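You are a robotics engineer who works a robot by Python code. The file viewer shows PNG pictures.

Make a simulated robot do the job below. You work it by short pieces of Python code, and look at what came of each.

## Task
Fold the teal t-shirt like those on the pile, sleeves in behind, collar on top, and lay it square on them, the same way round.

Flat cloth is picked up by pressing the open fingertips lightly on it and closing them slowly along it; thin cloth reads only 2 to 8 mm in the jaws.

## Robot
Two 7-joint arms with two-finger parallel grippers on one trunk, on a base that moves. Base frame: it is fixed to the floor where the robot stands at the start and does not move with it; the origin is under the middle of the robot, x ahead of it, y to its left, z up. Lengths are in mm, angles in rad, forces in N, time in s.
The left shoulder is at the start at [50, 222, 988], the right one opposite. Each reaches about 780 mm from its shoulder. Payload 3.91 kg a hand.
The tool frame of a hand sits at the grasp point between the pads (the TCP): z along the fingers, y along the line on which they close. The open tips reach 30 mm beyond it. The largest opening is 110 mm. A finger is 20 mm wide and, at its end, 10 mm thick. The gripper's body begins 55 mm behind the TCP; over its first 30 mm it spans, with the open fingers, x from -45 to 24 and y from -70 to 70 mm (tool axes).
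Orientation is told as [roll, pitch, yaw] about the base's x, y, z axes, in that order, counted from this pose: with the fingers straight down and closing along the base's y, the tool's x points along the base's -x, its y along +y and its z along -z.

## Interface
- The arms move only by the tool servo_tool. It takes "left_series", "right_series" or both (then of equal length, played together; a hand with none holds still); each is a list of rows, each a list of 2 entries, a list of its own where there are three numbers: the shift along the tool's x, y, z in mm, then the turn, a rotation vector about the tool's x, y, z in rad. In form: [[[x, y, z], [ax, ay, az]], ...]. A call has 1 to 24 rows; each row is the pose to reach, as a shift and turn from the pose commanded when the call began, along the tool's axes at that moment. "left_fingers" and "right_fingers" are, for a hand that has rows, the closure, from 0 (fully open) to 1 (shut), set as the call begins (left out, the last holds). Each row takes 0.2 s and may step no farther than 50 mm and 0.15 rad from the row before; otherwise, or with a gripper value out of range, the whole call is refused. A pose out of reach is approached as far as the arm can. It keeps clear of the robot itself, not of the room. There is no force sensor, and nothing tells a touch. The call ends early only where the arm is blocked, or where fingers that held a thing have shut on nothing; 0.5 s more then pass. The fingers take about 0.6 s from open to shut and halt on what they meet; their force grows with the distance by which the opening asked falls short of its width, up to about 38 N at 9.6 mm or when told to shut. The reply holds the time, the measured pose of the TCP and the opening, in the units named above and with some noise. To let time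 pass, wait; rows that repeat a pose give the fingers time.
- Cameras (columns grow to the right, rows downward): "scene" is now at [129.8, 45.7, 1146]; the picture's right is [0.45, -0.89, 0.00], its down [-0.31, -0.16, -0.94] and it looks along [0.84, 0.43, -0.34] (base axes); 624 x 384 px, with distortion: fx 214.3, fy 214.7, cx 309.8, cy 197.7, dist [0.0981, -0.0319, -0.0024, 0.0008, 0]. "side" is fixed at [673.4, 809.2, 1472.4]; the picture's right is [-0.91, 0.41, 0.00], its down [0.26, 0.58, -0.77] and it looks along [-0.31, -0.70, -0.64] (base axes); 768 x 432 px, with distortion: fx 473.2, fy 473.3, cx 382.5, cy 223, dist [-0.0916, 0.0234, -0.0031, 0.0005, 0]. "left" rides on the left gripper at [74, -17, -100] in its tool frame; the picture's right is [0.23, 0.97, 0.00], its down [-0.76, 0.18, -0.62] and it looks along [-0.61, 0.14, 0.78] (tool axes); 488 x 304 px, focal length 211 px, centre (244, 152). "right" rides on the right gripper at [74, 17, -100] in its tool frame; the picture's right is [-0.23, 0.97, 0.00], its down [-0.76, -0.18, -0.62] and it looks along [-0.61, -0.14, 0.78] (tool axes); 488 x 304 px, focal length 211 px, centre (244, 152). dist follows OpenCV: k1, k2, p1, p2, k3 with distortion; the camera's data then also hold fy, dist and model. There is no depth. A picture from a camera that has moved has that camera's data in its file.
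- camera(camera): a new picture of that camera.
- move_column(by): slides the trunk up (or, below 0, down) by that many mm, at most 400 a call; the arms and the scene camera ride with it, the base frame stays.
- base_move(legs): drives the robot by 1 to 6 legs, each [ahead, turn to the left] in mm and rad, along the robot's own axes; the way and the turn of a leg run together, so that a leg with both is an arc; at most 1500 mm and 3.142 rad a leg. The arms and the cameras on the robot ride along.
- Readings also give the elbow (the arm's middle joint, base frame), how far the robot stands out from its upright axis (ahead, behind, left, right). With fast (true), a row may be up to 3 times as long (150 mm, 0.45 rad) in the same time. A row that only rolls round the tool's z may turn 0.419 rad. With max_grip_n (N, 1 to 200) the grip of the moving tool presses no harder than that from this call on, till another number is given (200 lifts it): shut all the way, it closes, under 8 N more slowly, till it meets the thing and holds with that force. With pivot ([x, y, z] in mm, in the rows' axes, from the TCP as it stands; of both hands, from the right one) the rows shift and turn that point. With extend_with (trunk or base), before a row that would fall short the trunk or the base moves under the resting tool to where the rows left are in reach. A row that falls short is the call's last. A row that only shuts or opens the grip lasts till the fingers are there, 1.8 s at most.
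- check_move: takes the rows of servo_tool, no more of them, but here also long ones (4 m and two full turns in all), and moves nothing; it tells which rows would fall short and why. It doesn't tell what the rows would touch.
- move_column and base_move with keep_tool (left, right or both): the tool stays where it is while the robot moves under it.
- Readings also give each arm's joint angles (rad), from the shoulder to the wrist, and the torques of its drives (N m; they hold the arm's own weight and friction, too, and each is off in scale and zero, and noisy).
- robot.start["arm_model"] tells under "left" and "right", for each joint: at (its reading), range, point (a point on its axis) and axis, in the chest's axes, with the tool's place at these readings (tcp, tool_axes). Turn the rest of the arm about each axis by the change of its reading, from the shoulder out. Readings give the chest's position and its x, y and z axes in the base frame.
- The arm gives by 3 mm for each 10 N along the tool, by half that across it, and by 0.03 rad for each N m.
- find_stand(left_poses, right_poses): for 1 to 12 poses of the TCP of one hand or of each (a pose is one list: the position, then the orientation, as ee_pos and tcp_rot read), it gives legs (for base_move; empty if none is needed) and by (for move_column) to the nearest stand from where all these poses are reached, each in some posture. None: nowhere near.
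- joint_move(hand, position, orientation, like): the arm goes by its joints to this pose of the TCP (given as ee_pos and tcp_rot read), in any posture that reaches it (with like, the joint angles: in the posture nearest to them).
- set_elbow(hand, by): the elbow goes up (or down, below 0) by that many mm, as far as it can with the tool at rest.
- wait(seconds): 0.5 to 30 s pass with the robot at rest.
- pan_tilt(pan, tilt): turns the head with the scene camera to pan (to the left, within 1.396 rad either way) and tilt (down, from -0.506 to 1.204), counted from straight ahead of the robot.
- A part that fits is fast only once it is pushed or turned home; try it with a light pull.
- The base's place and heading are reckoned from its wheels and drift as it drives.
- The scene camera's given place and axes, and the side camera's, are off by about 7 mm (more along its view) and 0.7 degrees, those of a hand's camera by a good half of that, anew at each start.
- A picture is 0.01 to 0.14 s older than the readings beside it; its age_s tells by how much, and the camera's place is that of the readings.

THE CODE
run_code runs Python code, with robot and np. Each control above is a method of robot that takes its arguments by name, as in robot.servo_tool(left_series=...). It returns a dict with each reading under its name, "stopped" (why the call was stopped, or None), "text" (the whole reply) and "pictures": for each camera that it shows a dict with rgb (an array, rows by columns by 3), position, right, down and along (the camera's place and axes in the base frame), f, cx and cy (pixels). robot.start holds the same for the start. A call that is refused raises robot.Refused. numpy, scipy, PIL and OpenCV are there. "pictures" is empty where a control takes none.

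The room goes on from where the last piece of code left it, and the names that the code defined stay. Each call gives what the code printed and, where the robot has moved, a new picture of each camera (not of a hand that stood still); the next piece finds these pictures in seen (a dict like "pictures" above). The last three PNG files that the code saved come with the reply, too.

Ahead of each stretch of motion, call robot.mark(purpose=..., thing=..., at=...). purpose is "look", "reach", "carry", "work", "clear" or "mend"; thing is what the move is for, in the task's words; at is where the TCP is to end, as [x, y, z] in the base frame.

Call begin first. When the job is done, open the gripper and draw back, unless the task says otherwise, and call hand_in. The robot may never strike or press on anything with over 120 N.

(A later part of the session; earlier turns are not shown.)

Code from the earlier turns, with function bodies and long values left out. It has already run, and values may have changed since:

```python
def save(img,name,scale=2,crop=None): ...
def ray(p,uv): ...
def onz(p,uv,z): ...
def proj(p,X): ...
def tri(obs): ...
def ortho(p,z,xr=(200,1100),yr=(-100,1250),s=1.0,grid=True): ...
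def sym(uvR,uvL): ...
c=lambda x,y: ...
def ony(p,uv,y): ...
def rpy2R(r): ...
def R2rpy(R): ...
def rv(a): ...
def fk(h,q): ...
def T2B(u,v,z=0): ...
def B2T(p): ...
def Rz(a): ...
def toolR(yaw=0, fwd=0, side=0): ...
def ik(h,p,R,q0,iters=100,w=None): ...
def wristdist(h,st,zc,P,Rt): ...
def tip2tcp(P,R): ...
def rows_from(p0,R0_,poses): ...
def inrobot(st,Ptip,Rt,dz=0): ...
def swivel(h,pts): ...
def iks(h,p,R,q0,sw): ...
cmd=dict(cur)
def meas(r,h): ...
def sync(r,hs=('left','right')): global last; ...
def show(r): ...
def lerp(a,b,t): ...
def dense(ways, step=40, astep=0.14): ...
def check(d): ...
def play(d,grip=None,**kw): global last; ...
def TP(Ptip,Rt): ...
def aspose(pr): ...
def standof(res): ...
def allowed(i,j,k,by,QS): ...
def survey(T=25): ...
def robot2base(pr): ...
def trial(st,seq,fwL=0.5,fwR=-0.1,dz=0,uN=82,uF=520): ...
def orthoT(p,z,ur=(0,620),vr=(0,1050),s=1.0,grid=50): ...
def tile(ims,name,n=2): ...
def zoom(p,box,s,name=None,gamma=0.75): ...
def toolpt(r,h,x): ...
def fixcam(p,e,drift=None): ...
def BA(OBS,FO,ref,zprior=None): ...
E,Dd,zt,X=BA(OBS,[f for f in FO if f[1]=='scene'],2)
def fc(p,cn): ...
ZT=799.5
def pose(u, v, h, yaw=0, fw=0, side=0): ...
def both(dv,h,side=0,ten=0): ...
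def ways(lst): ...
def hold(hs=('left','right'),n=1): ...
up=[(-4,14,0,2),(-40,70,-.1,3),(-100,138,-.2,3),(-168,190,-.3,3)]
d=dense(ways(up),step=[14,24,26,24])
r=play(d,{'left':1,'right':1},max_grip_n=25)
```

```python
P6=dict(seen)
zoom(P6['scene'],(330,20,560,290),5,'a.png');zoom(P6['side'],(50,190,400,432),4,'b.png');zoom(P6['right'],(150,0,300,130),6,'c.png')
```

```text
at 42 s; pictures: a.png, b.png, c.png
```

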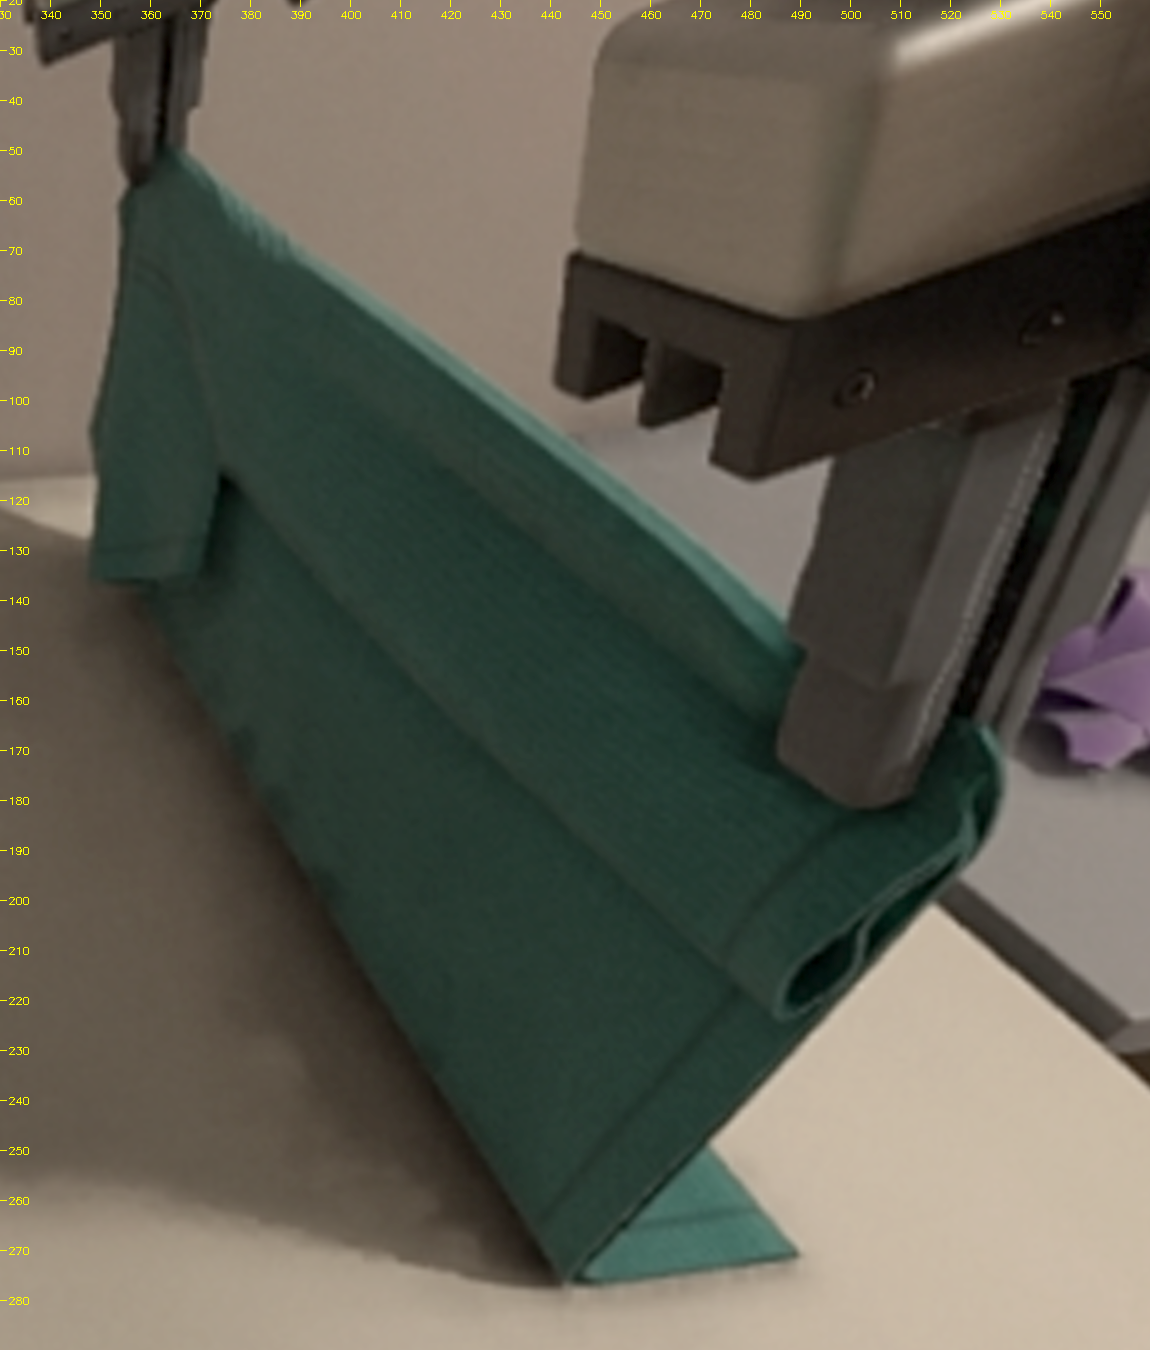

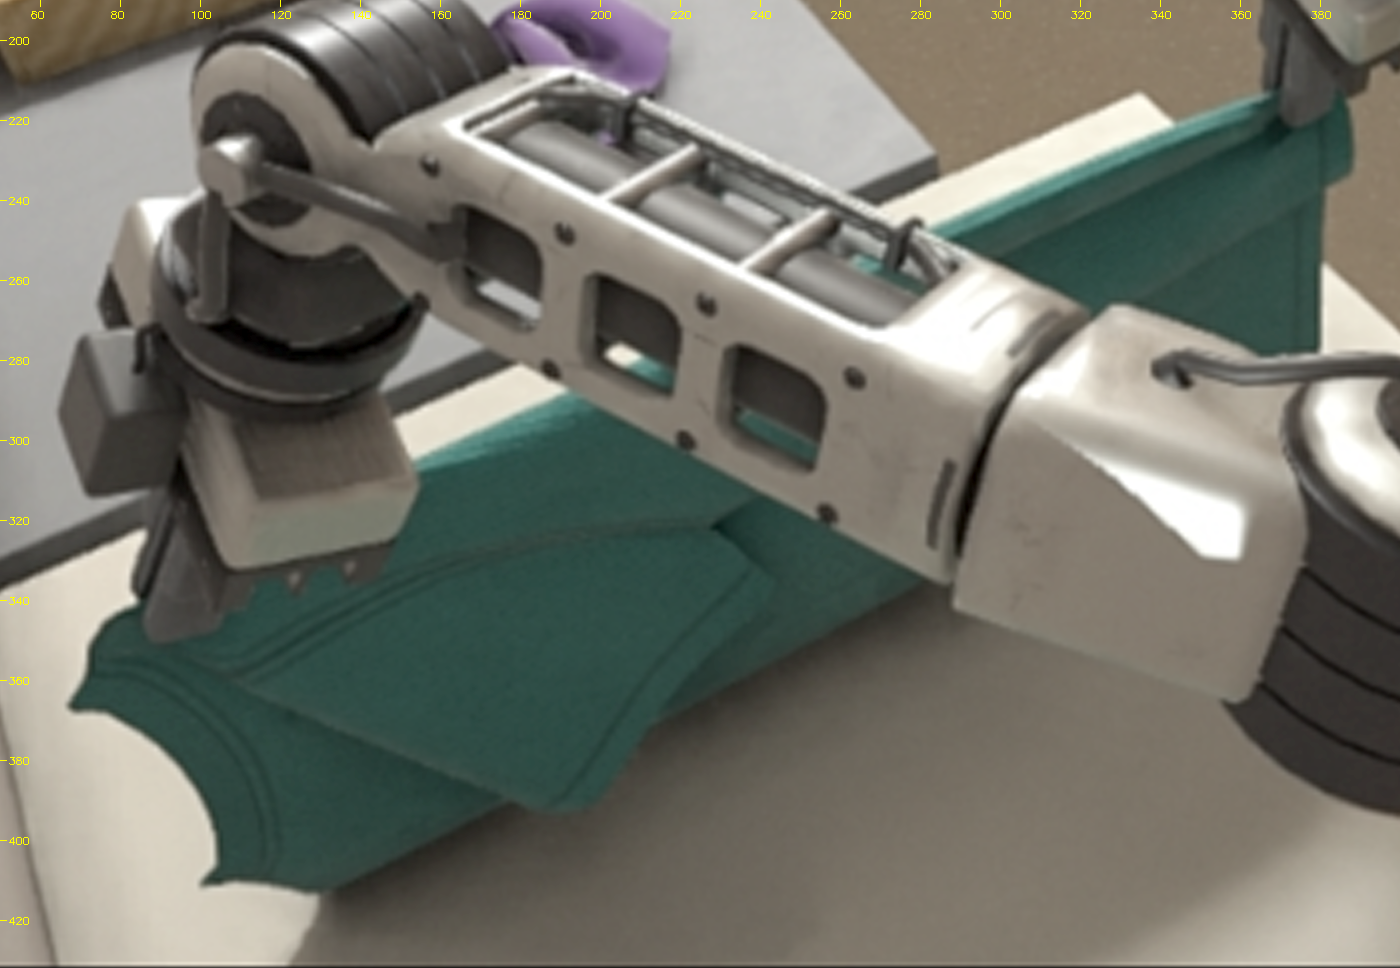

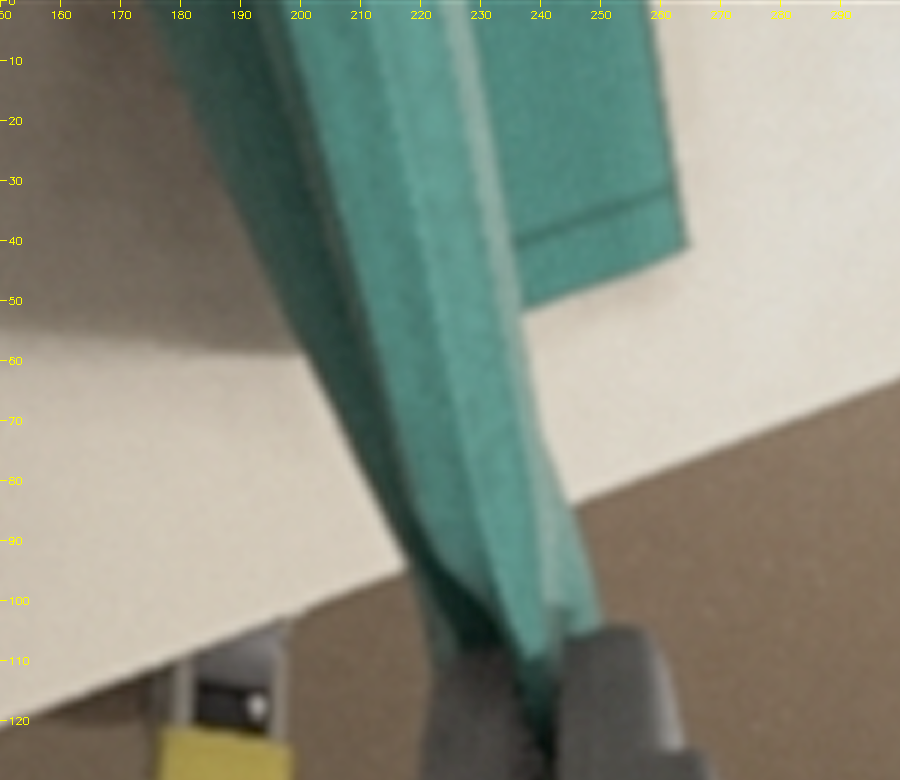

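```python
def fside(p): return fixcam(p,E['side'],Dd[0])
s6,d6=fc(P6['scene'],'scene'),fside(P6['side'])
for n,a,b in [('tip',(348.5,136),(196,392.5)),('slLow',(369,136),(243,335)),('arm',(374,114),(229,321.5))]:
    Xp,e=tri([(s6,a),(d6,b)]);print(n,B2T(Xp).round(),e)
print('foot hem',B2T(onz(s6,(444,277),ZT+1)).round(),'hemR',B2T(onz(s6,(490,271),ZT+3)).round(),'foot shoulder',B2T(onz(d6,(134,412),ZT+2)).round())
```

```text
tip [422. 292. 833.] [1.2, 1.2]
slLow [327. 280. 887.] [1.2, 1.2]
arm [340. 276. 927.] [0.4, 0.4]
foot hem [ 50. 244. 800.] hemR [ 49. 172. 802.] foot shoulder [515. 248. 802.]
at 42 s; pictures: none, as the robot has not moved
```

```python
dn=[(-165,166,-.3,3),(-112,141,-.3,3),(-45,72,-.3,3),(6,17,-.3,3),(17,9,-.3,2)]
d=dense(ways(dn),step=[13,15,18,18,8]);print(len(d['left']),check(d))
robot.mark(purpose='work',thing='teal t-shirt, fold left side and sleeve in behind',at=d['left'][-1][0].tolist())
r=play(d);show(r)
```

```text
19 every row is in reach
t 48.4 stopped None base [122.9, 434.9, -0.403] chest [124.8, 435.9, 1011.9] out [610.0, 290.0, 530.0, 290.0]
left tcp [798.2 541.8 839. ] tipT [505.4 451.9 813.8] err [-0.6  0.1  0.6] [ 0.  0. -0.] w 4.1 
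    q [1.892, 1.005, -2.068, 1.562, 1.332, -0.911, 1.379] elbT [ 260.  754. 1058.] tq [11.2, -2.54, 5.34, -1.75, -0.29, 0.25, 0.04]
right tcp [392.3 447.4 838.2] tipT [ 71.3 448.5 809.7] err [0.2 0.5 0.2] [0. 0. 0.] w 3.8 
    q [2.026, -0.4, -1.801, 1.63, -1.136, 1.48, 1.278] elbT [  -5.  264. 1125.] tq [8.8, 4.41, 4.65, -1.36, -0.01, 0.25, 0.03]
at 49 s; pictures: scene, right, left, side
```

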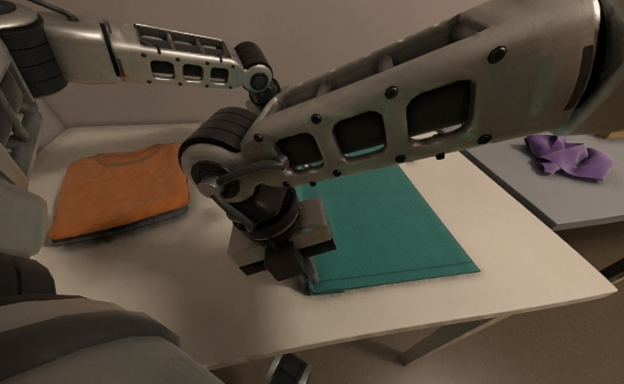

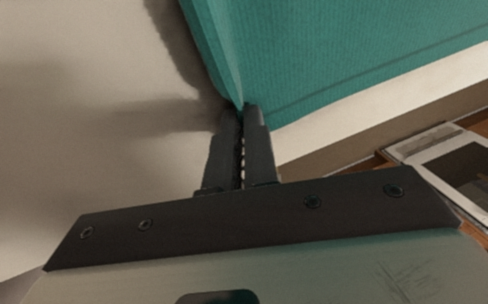

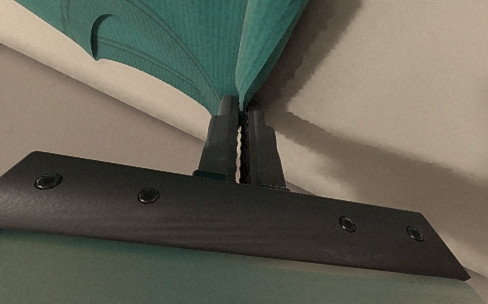

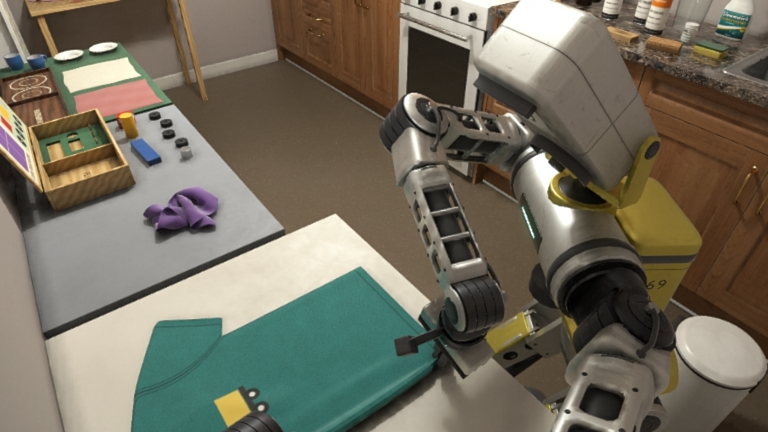

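```python
robot.mark(purpose='clear',thing='teal t-shirt',at=both(20,90)[0][0].tolist())
d=dense(ways([(17,9,-.3,2),(17,9,-.3,2),(24,22,-.25,2),(30,42,-.17,2),(20,90,0,0)]),step=[20,20,16,22,30]);print(check(d))
r=play(d,{'left':1-26/110,'right':1-26/110});show(r)
```

```text
every row is in reach
t 50.4 stopped None base [122.9, 434.9, -0.403] chest [125.0, 436.2, 1012.0] out [610.0, 290.0, 500.0, 290.0]
left tcp [798.4 537.4 921.2] tipT [504.5 455.2 894.8] err [-0.5  0.6  0.6] [ 0.  0. -0.] w 26.1 
    q [2.053, 0.819, -2.066, 1.421, 1.443, -1.3, 1.213] elbT [ 261.  708. 1104.] tq [11.63, -2.74, 4.84, -2.14, -0.48, 0.2, 0.09]
right tcp [393.9 441.7 920.6] tipT [ 71.7 451.3 890.7] err [-0.5  0.3  0.3] [-0.   -0.01  0.  ] w 25.8 
    q [2.033, -0.141, -1.59, 1.71, -1.037, 1.468, 1.175] elbT [ -31.  193. 1142.] tq [10.62, 3.46, 5.47, -2.14, 0.09, 0.15, 0.02]
at 50 s; pictures: scene, right, left, side
```

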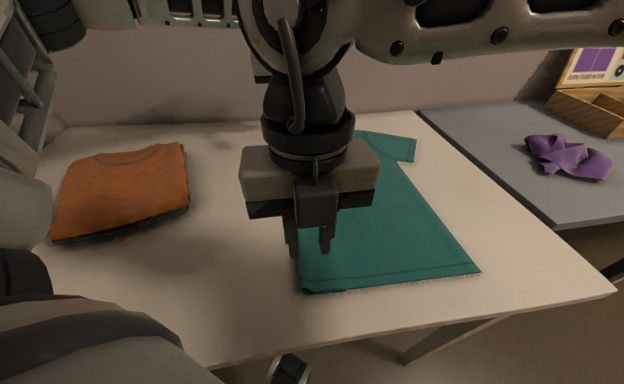

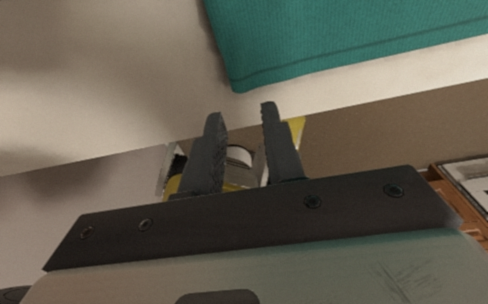

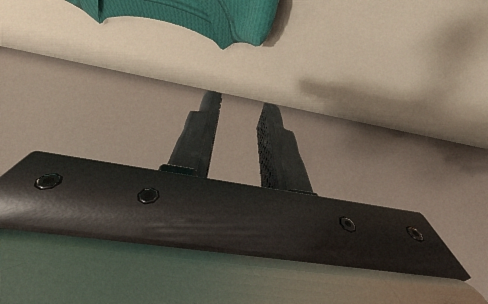

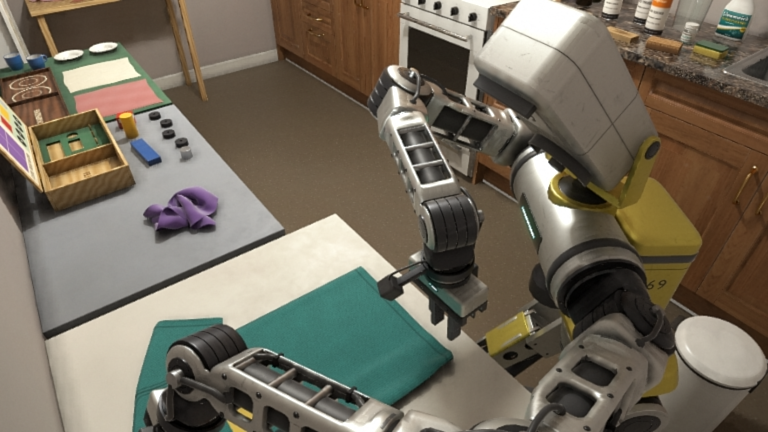

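```python
P7=dict(seen)
tile([orthoT(p,ZT+5,(0,600),(50,550),1.5) for p in [fc(P7['scene'],'scene'),fside(P7['side'])]],'a.png',2)
tile([orthoT(fc(P7['left'],'left'),ZT+7,(420,570),(260,540),3,25),orthoT(fc(P7['right'],'right'),ZT+7,(0,150),(260,540),3,25)],'b.png',1)
uF,uN,vF,vN=505,72,269,266
full2=[(60,70,0),(0,25,0),(0,0,0),(40,70,.1),(100,135,.2),(165,178,.25),(100,110,.25),(12,9,.25),(0,25,.2),(0,70,0)]
print(check(dense(ways(full2),step=150,astep=0.5)))
for sdt in [0.15,0.2]:
    print(sdt,check(dense(ways([(60,70,0),(0,25,0),(0,0,0),(40,70,.1),(100,135,.2),(165,178,.25),(100,110,.25),(12,9,sdt),(0,25,sdt-.07),(0,70,0)]),step=150,astep=0.5)))
```

```text
left hand would fall short: row 8, 9 (row 8: the arm is stretched; short by 14.0 mm and 0.0 rad; another posture of the arm reaches the last pose; with extend_with the robot looks for a place from which the rows are in reach)
0.15 every row is in reach
0.2 every row is in reach
at 50 s; pictures: scene, side, a.png, b.png
```

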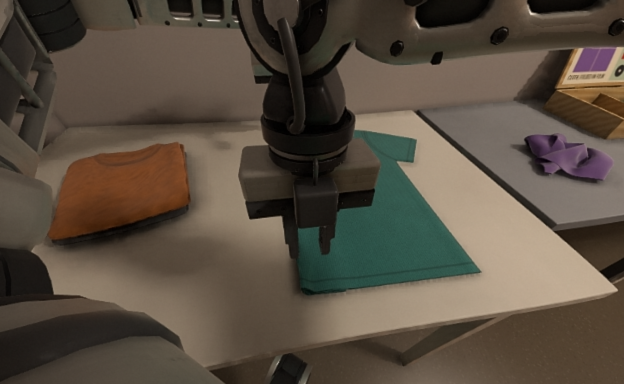

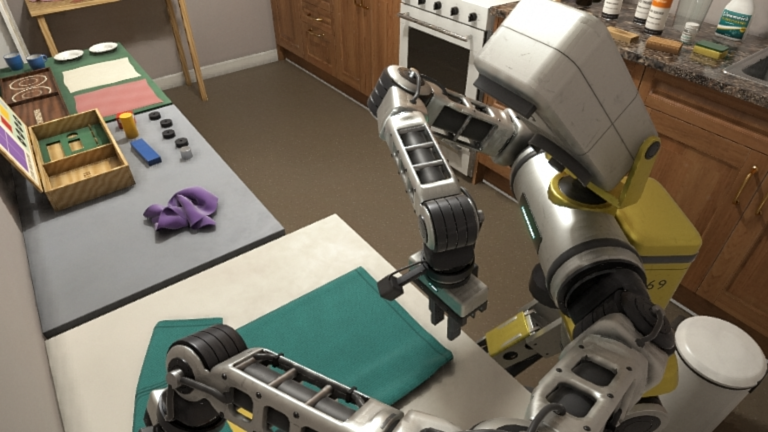

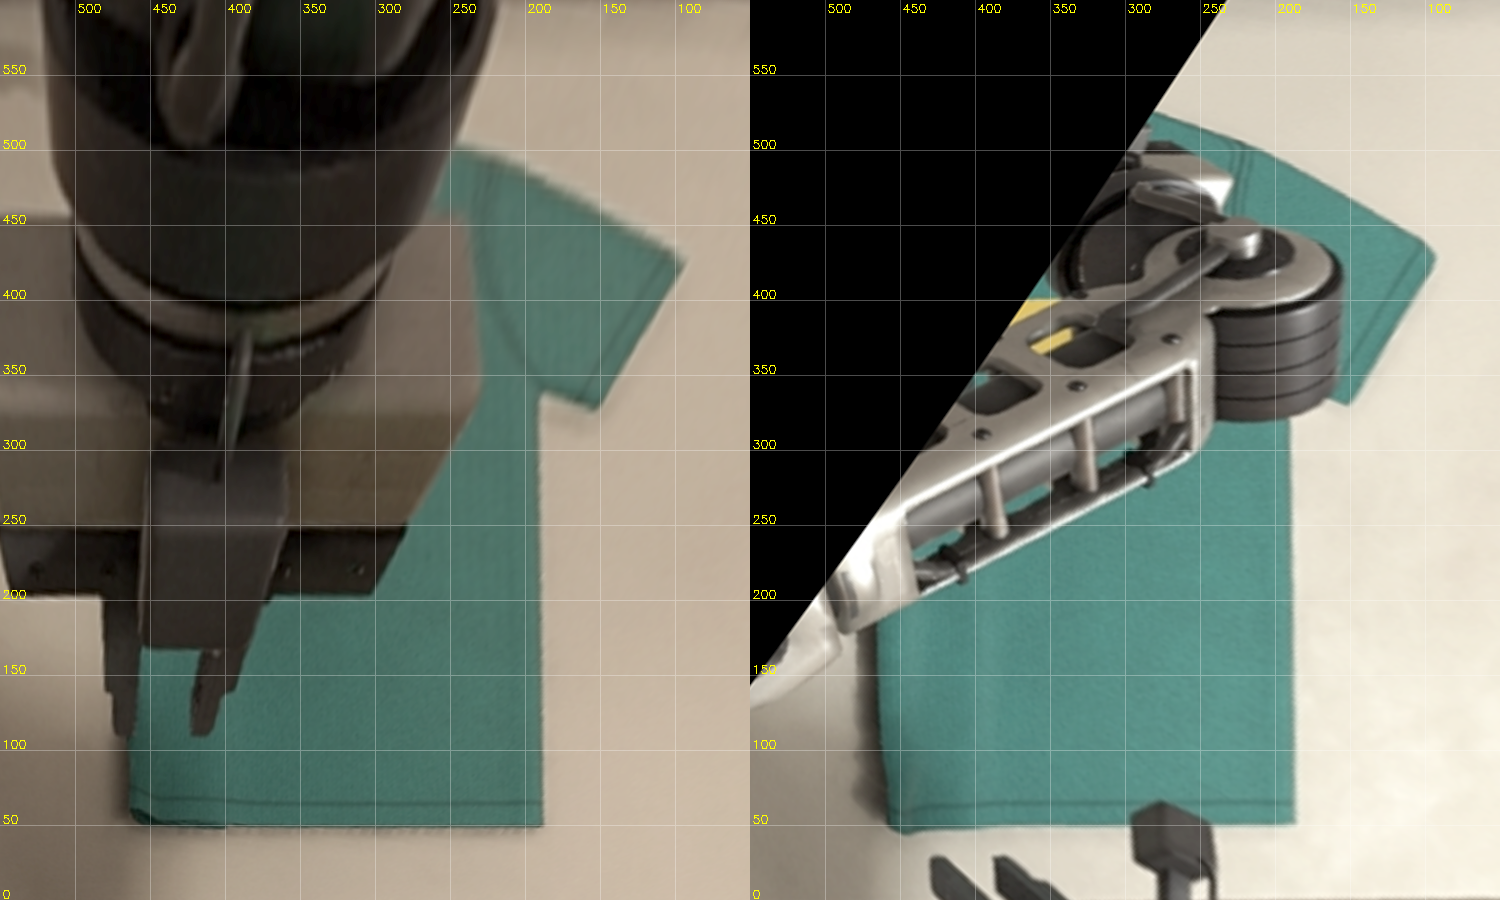

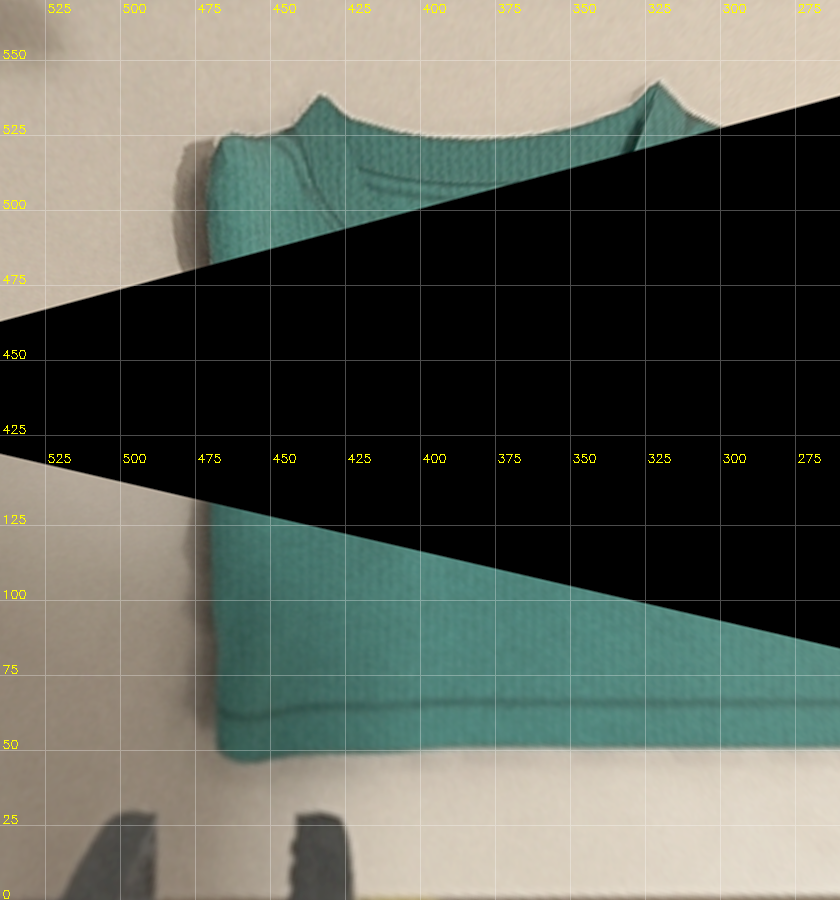

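```python
uF,uN,vF,vN=503,73,275.5,268.5
full2=[(60,70,0),(0,25,0),(0,0,0),(20,0,0),(62,100,.12),(130,163,.2),(205,182,.25),(150,145,.25),(82,75,.25),(20,10,.25),(10,25,.18),(10,70,0)]
print(check(dense(ways(full2),step=150,astep=0.5)))
d=dense(ways([(60,65,0),(10,35,0),(0,14,0)]),step=[36,30,16]);print(len(d['left']))
robot.mark(purpose='reach',thing='teal t-shirt, right fold line',at=both(0,0)[0][0].tolist())
r=play(d,{'left':1-50/110,'right':1-50/110});show(r)
P8={k:robot.camera(camera=k)['pictures'][k] for k in ['left','right','scene','side']}
tile([orthoT(fc(P8['left'],'left'),ZT+5,(420,570),(150,430),3,25),orthoT(fc(P8['right'],'right'),ZT+5,(0,150),(150,430),3,25)],'b.png',1)
tile([orthoT(p,ZT+8,(0,600),(50,550),1.5) for p in [fc(P8['scene'],'scene'),fside(P8['side'])]],'a.png',2)
```

```text
every row is in reach
8
t 52.6 stopped None base [122.9, 434.9, -0.403] chest [124.9, 436.0, 1012.1] out [720.0, 290.0, 340.0, 360.0]
left tcp [836.1 361.6 844.4] tipT [502.4 275.4 818. ] err [-0.5 -0.2 -0.2] [ 0.  0. -0.] w 50.2 
    q [1.707, 0.202, -1.984, 0.703, 1.491, -1.213, 1.183] elbT [ 244.  518. 1044.] tq [16.0, 0.9, 2.76, -2.31, -0.36, 0.11, 0.09]
right tcp [435.2 263.9 844.2] tipT [ 72.7 268.7 814.3] err [-0.5  0.2 -0.1] [-0.   -0.01  0.  ] w 49.9 
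    q [1.859, 0.349, -1.806, 1.897, -1.281, 1.426, 0.85] elbT [-104.   67. 1089.] tq [12.46, 1.26, 5.4, -1.02, -0.1, 0.08, -0.06]
at 53 s; pictures: scene, right, left, side, b.png, a.png
```

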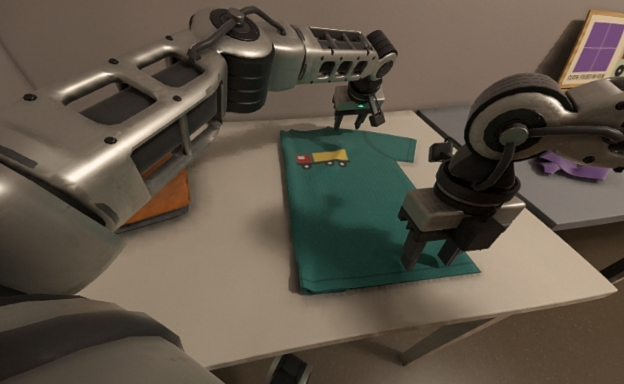

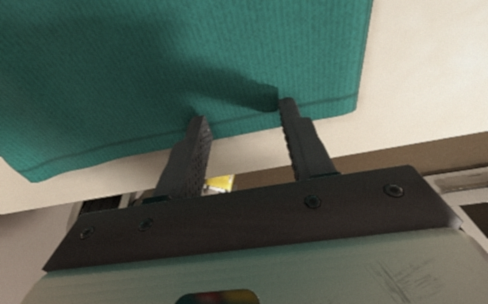

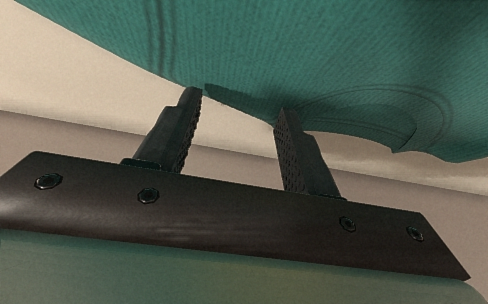

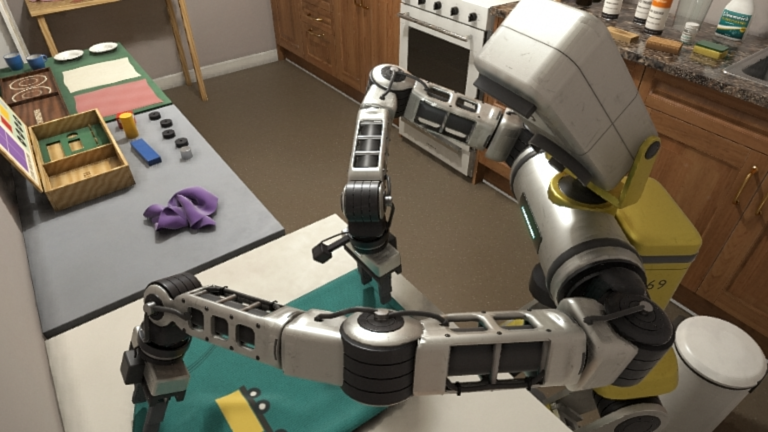

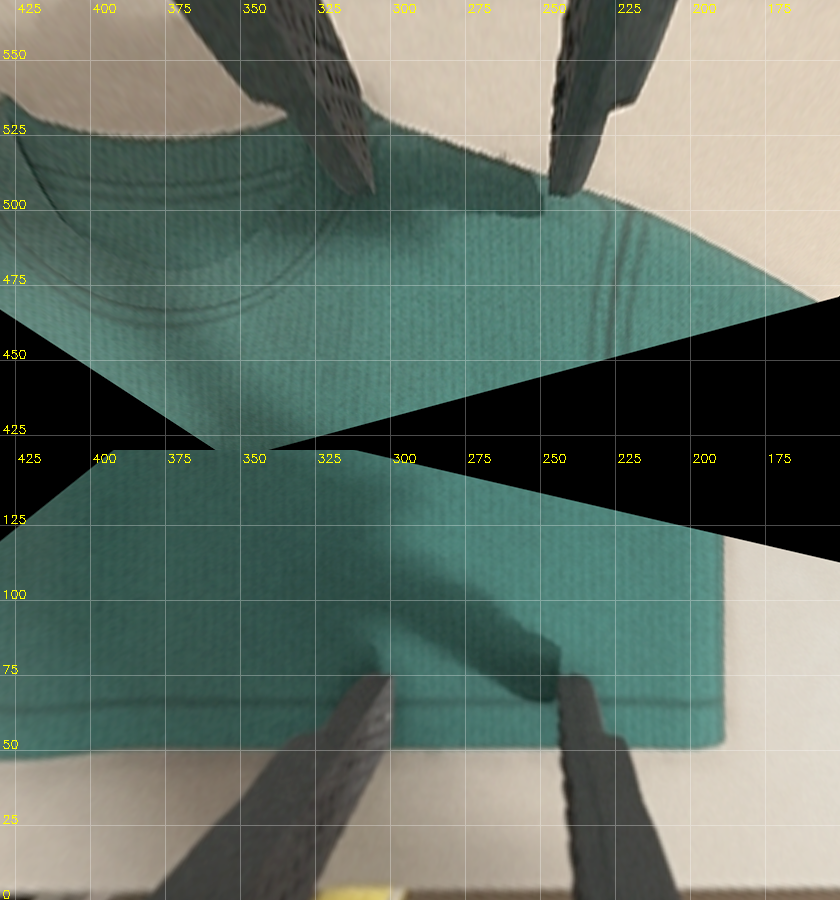

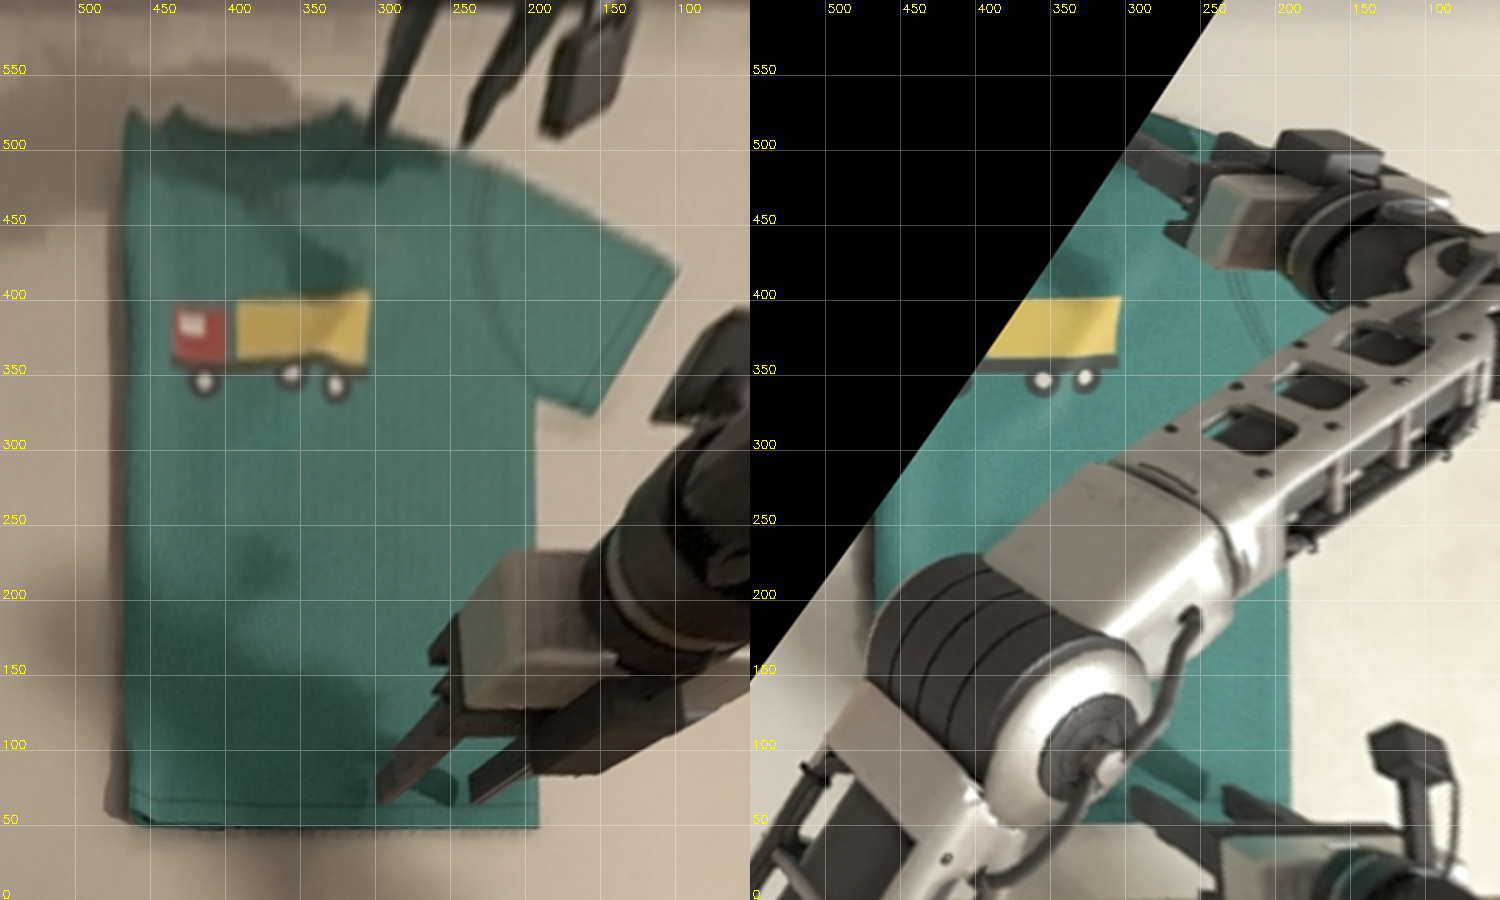

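```python
robot.mark(purpose='reach',thing='teal t-shirt, right fold line',at=both(0,-1)[0][0].tolist())
r=play(dense(ways([(0,5),(0,-1)]),step=10));show(r)
robot.mark(purpose='work',thing='teal t-shirt, pinch right fold line',at=both(20,-1)[0][0].tolist())
d=dense(ways([(20,-1)]),step=2.3);print(len(d['left']))
r=play(d,{'left':1,'right':1},max_grip_n=7.5);show(r)
```

```text
t 53.3 stopped None base [122.9, 434.9, -0.403] chest [124.1, 436.1, 1012.5] out [720.0, 290.0, 340.0, 360.0]
left tcp [836.  362.  832.8] tipT [502.5 275.8 806.5] err [-0.6  0.2  3.2] [-0. -0. -0.] w 50.2 
    q [1.684, 0.202, -1.984, 0.702, 1.475, -1.194, 1.197] elbT [ 245.  518. 1038.] tq [11.79, 0.69, 2.31, -1.59, 0.09, 0.06, 0.14]
right tcp [435.5 263.8 832.8] tipT [ 73.  268.6 802.9] err [-0.2  0.1  3.5] [-0.   -0.01  0.  ] w 49.9 
    q [1.838, 0.346, -1.824, 1.897, -1.309, 1.405, 0.855] elbT [-102.   66. 1083.] tq [9.86, -0.06, 3.49, -0.18, -0.18, -0.35, 0.02]
9
t 56.5 stopped None base [122.9, 434.9, -0.403] chest [124.2, 436.3, 1013.3] out [700.0, 290.0, 360.0, 350.0]
left tcp [831.5 381.4 832.9] tipT [502.6 295.8 806.7] err [-0.6  0.1  3.3] [-0.   -0.01  0.  ] w 4.9 
    q [1.728, 0.284, -2.037, 0.85, 1.478, -1.173, 1.265] elbT [ 254.  541. 1050.] tq [12.79, -0.08, 2.27, -2.05, -0.05, -0.11, 0.05]
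right tcp [431.7 284.  832.9] tipT [ 73.8 289.1 803. ] err [0.4 0.8 3.6] [-0.   -0.01  0.  ] w 4.1 
    q [1.834, 0.291, -1.813, 1.897, -1.304, 1.4, 0.911] elbT [ -89.   77. 1084.] tq [10.75, 1.12, 3.12, -0.2, -0.13, 0.09, 0.01]
at 57 s; pictures: scene, right, left, side
```

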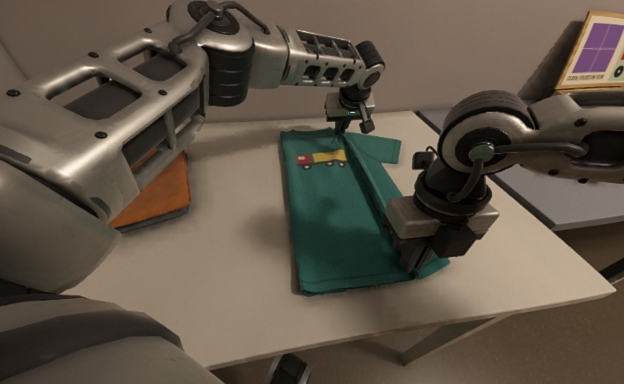

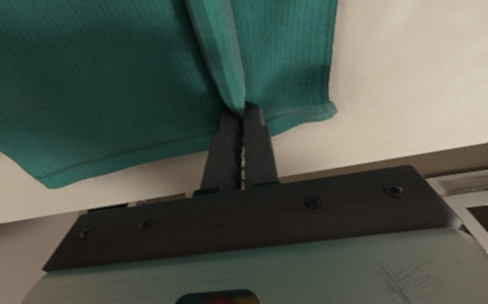

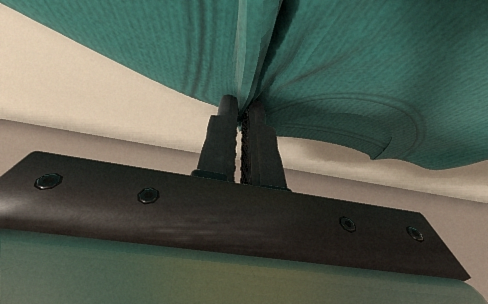

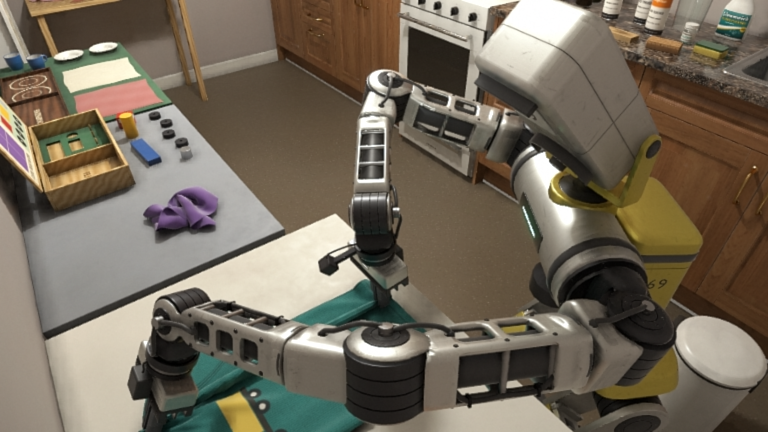

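```python
P9=dict(seen)
zoom(P9['scene'],(270,110,470,305),6,'a.png');zoom(P9['right'],(20,0,360,200),4,'b.png')
```

```text
at 57 s; pictures: a.png, b.png
```

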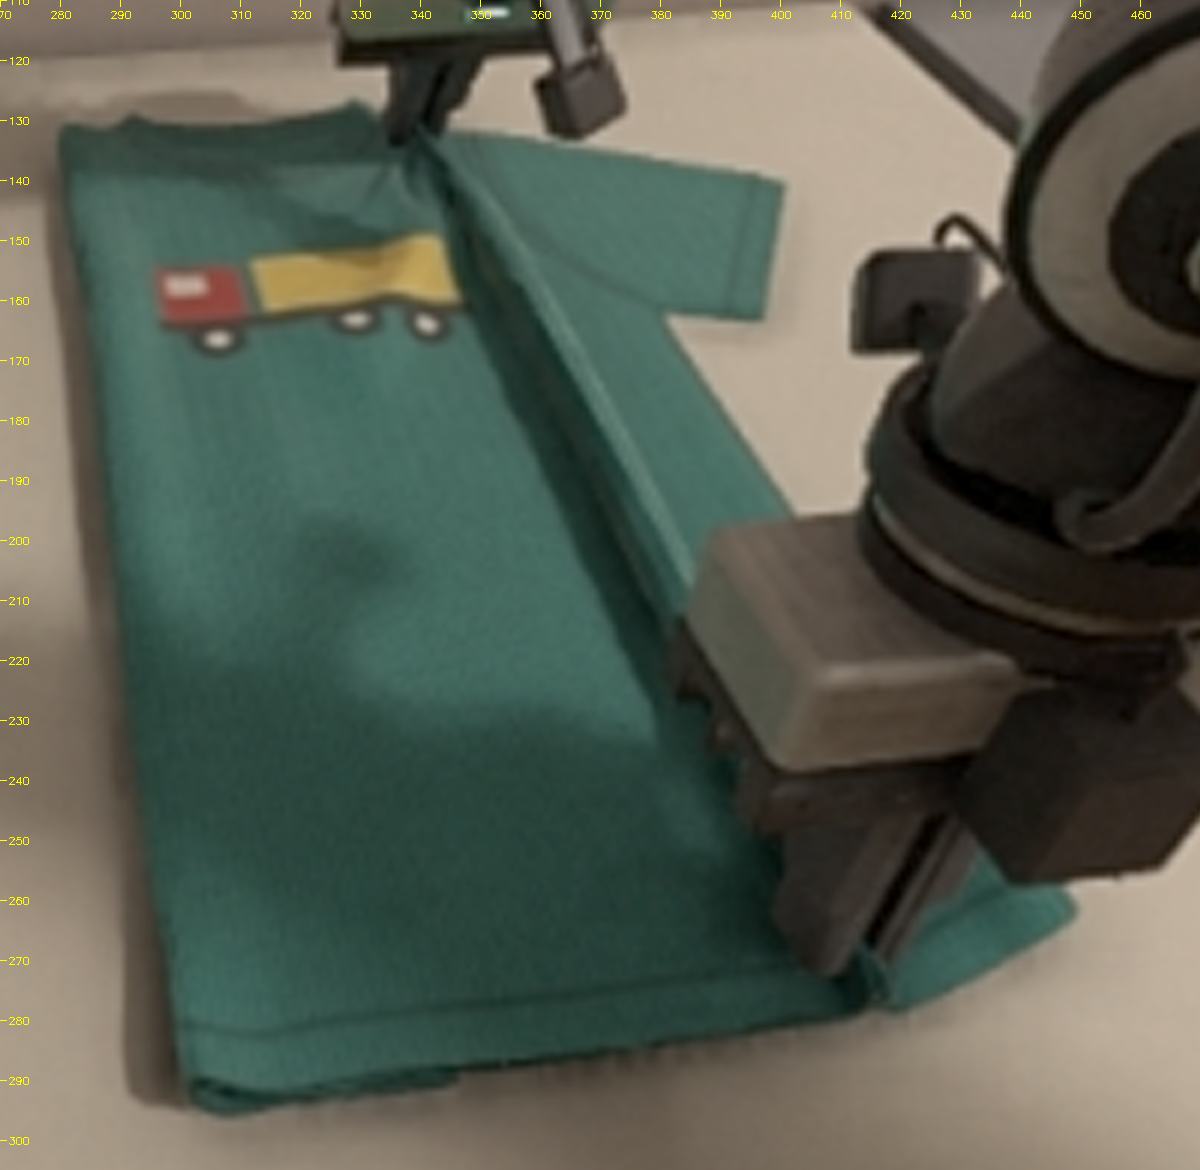

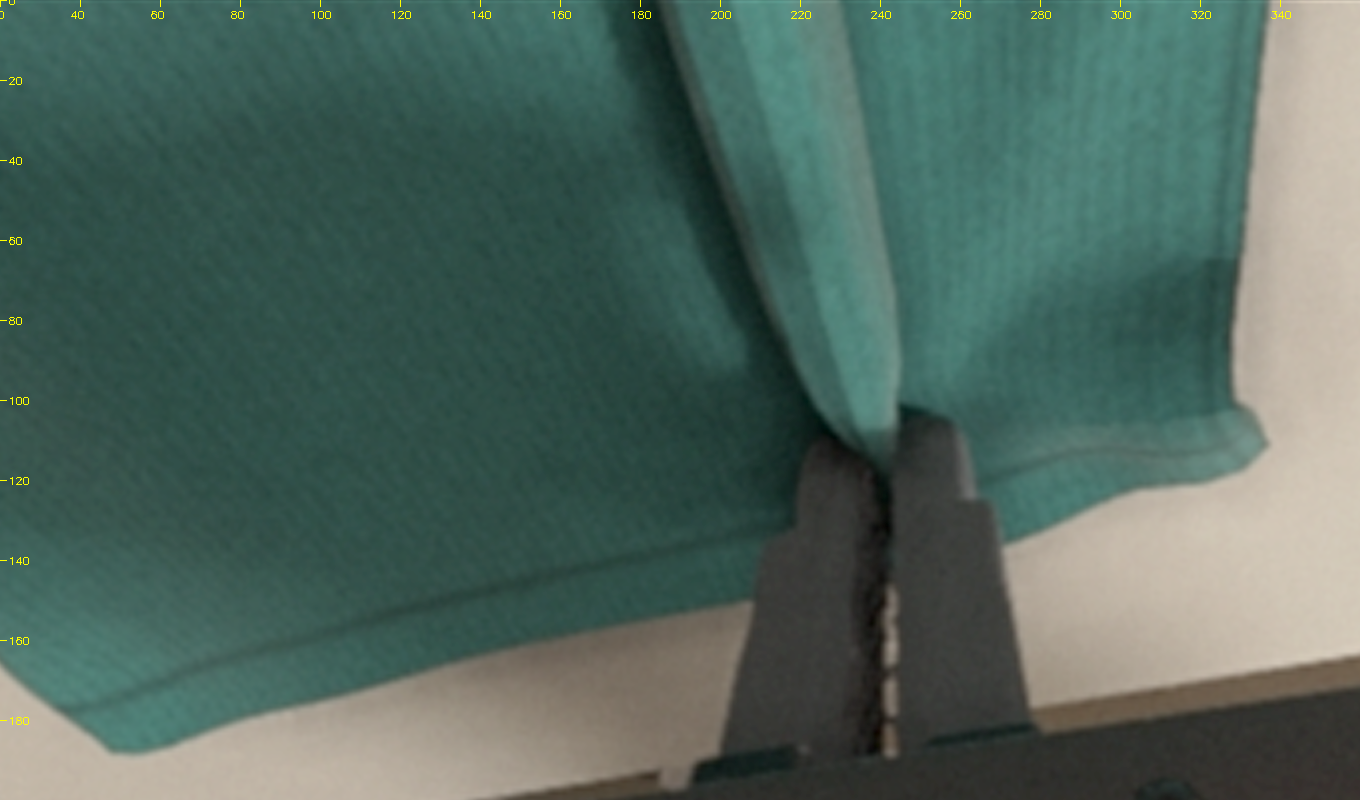

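```python
up=[(23,14,0,2),(40,55,.06,3),(62,100,.12,3),(90,135,.17,3),(130,163,.21,3),(175,180,.25,3),(200,184,.25,3)]
d=dense(ways(up),step=[16,24,26,24,26,25,14]);print(len(d['left']),check(d))
robot.mark(purpose='work',thing='teal t-shirt, fold right side and sleeve in behind',at=d['left'][-1][0].tolist())
r=play(d,{'left':1,'right':1},max_grip_n=25);show(r)
```

```text
13 every row is in reach
t 59.9 stopped None base [122.9, 434.9, -0.403] chest [125.0, 435.8, 1011.8] out [610.0, 290.0, 460.0, 290.0]
left tcp [ 795.   550.6 1013.9] tipT [504.1 475.3 988.3] err [-0.2 -0.2  0.1] [-0.    0.01 -0.  ] w 4.9 
    q [2.185, 0.66, -2.08, 1.216, 1.501, -1.597, 0.983] elbT [ 248.  672. 1146.] tq [11.82, -3.08, 4.09, -2.94, -0.64, -0.06, -0.04]
right tcp [ 391.8  451.7 1013.7] tipT [ 71.8 469.  984.8] err [0.2 0.5 0.3] [ 0. -0. -0.] w 3.5 
    q [2.093, -0.03, -1.426, 1.623, -0.838, 1.48, 1.075] elbT [ -55.  169. 1162.] tq [10.13, 3.86, 5.22, -2.16, 0.23, -0.23, -0.05]
at 60 s; pictures: scene, right, left, side
```

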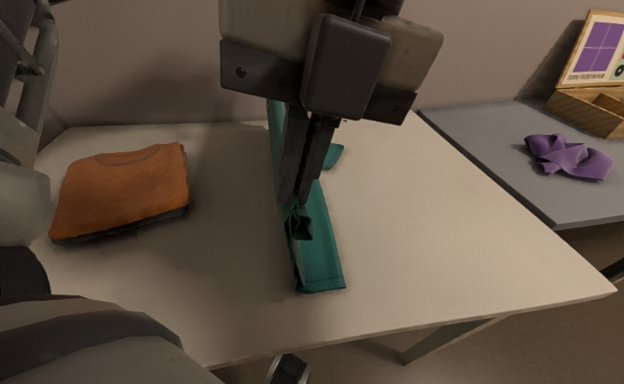

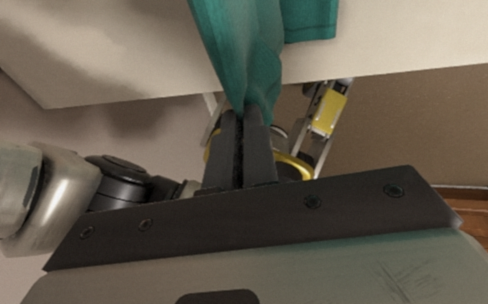

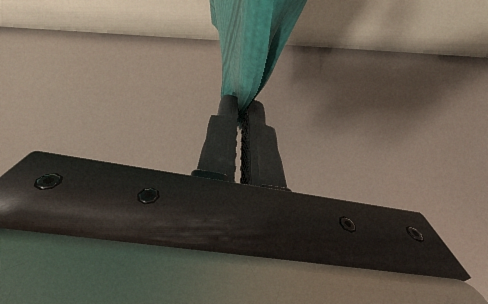

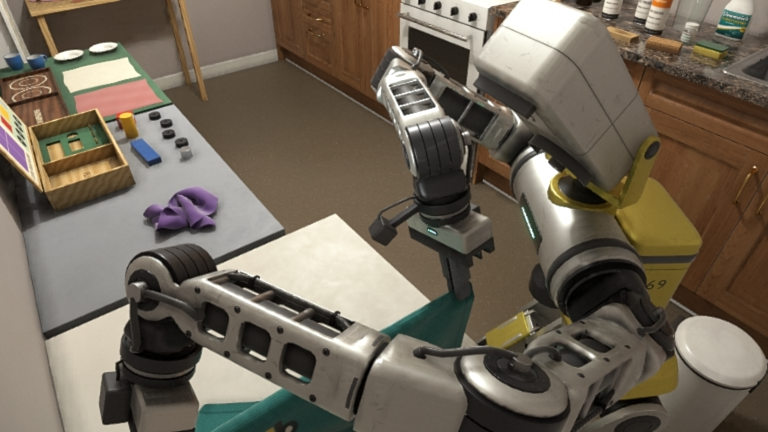

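```python
P10=dict(seen)
zoom(P10['scene'],(250,85,370,305),6,'a.png');zoom(P10['side'],(170,280,500,432),4,'b.png')
a=zoom(P10['right'],(170,0,350,160),4);b=zoom(P10['left'],(170,0,350,160),4);tile([a,b],'c.png')
```

```text
at 60 s; pictures: a.png, b.png, c.png
```

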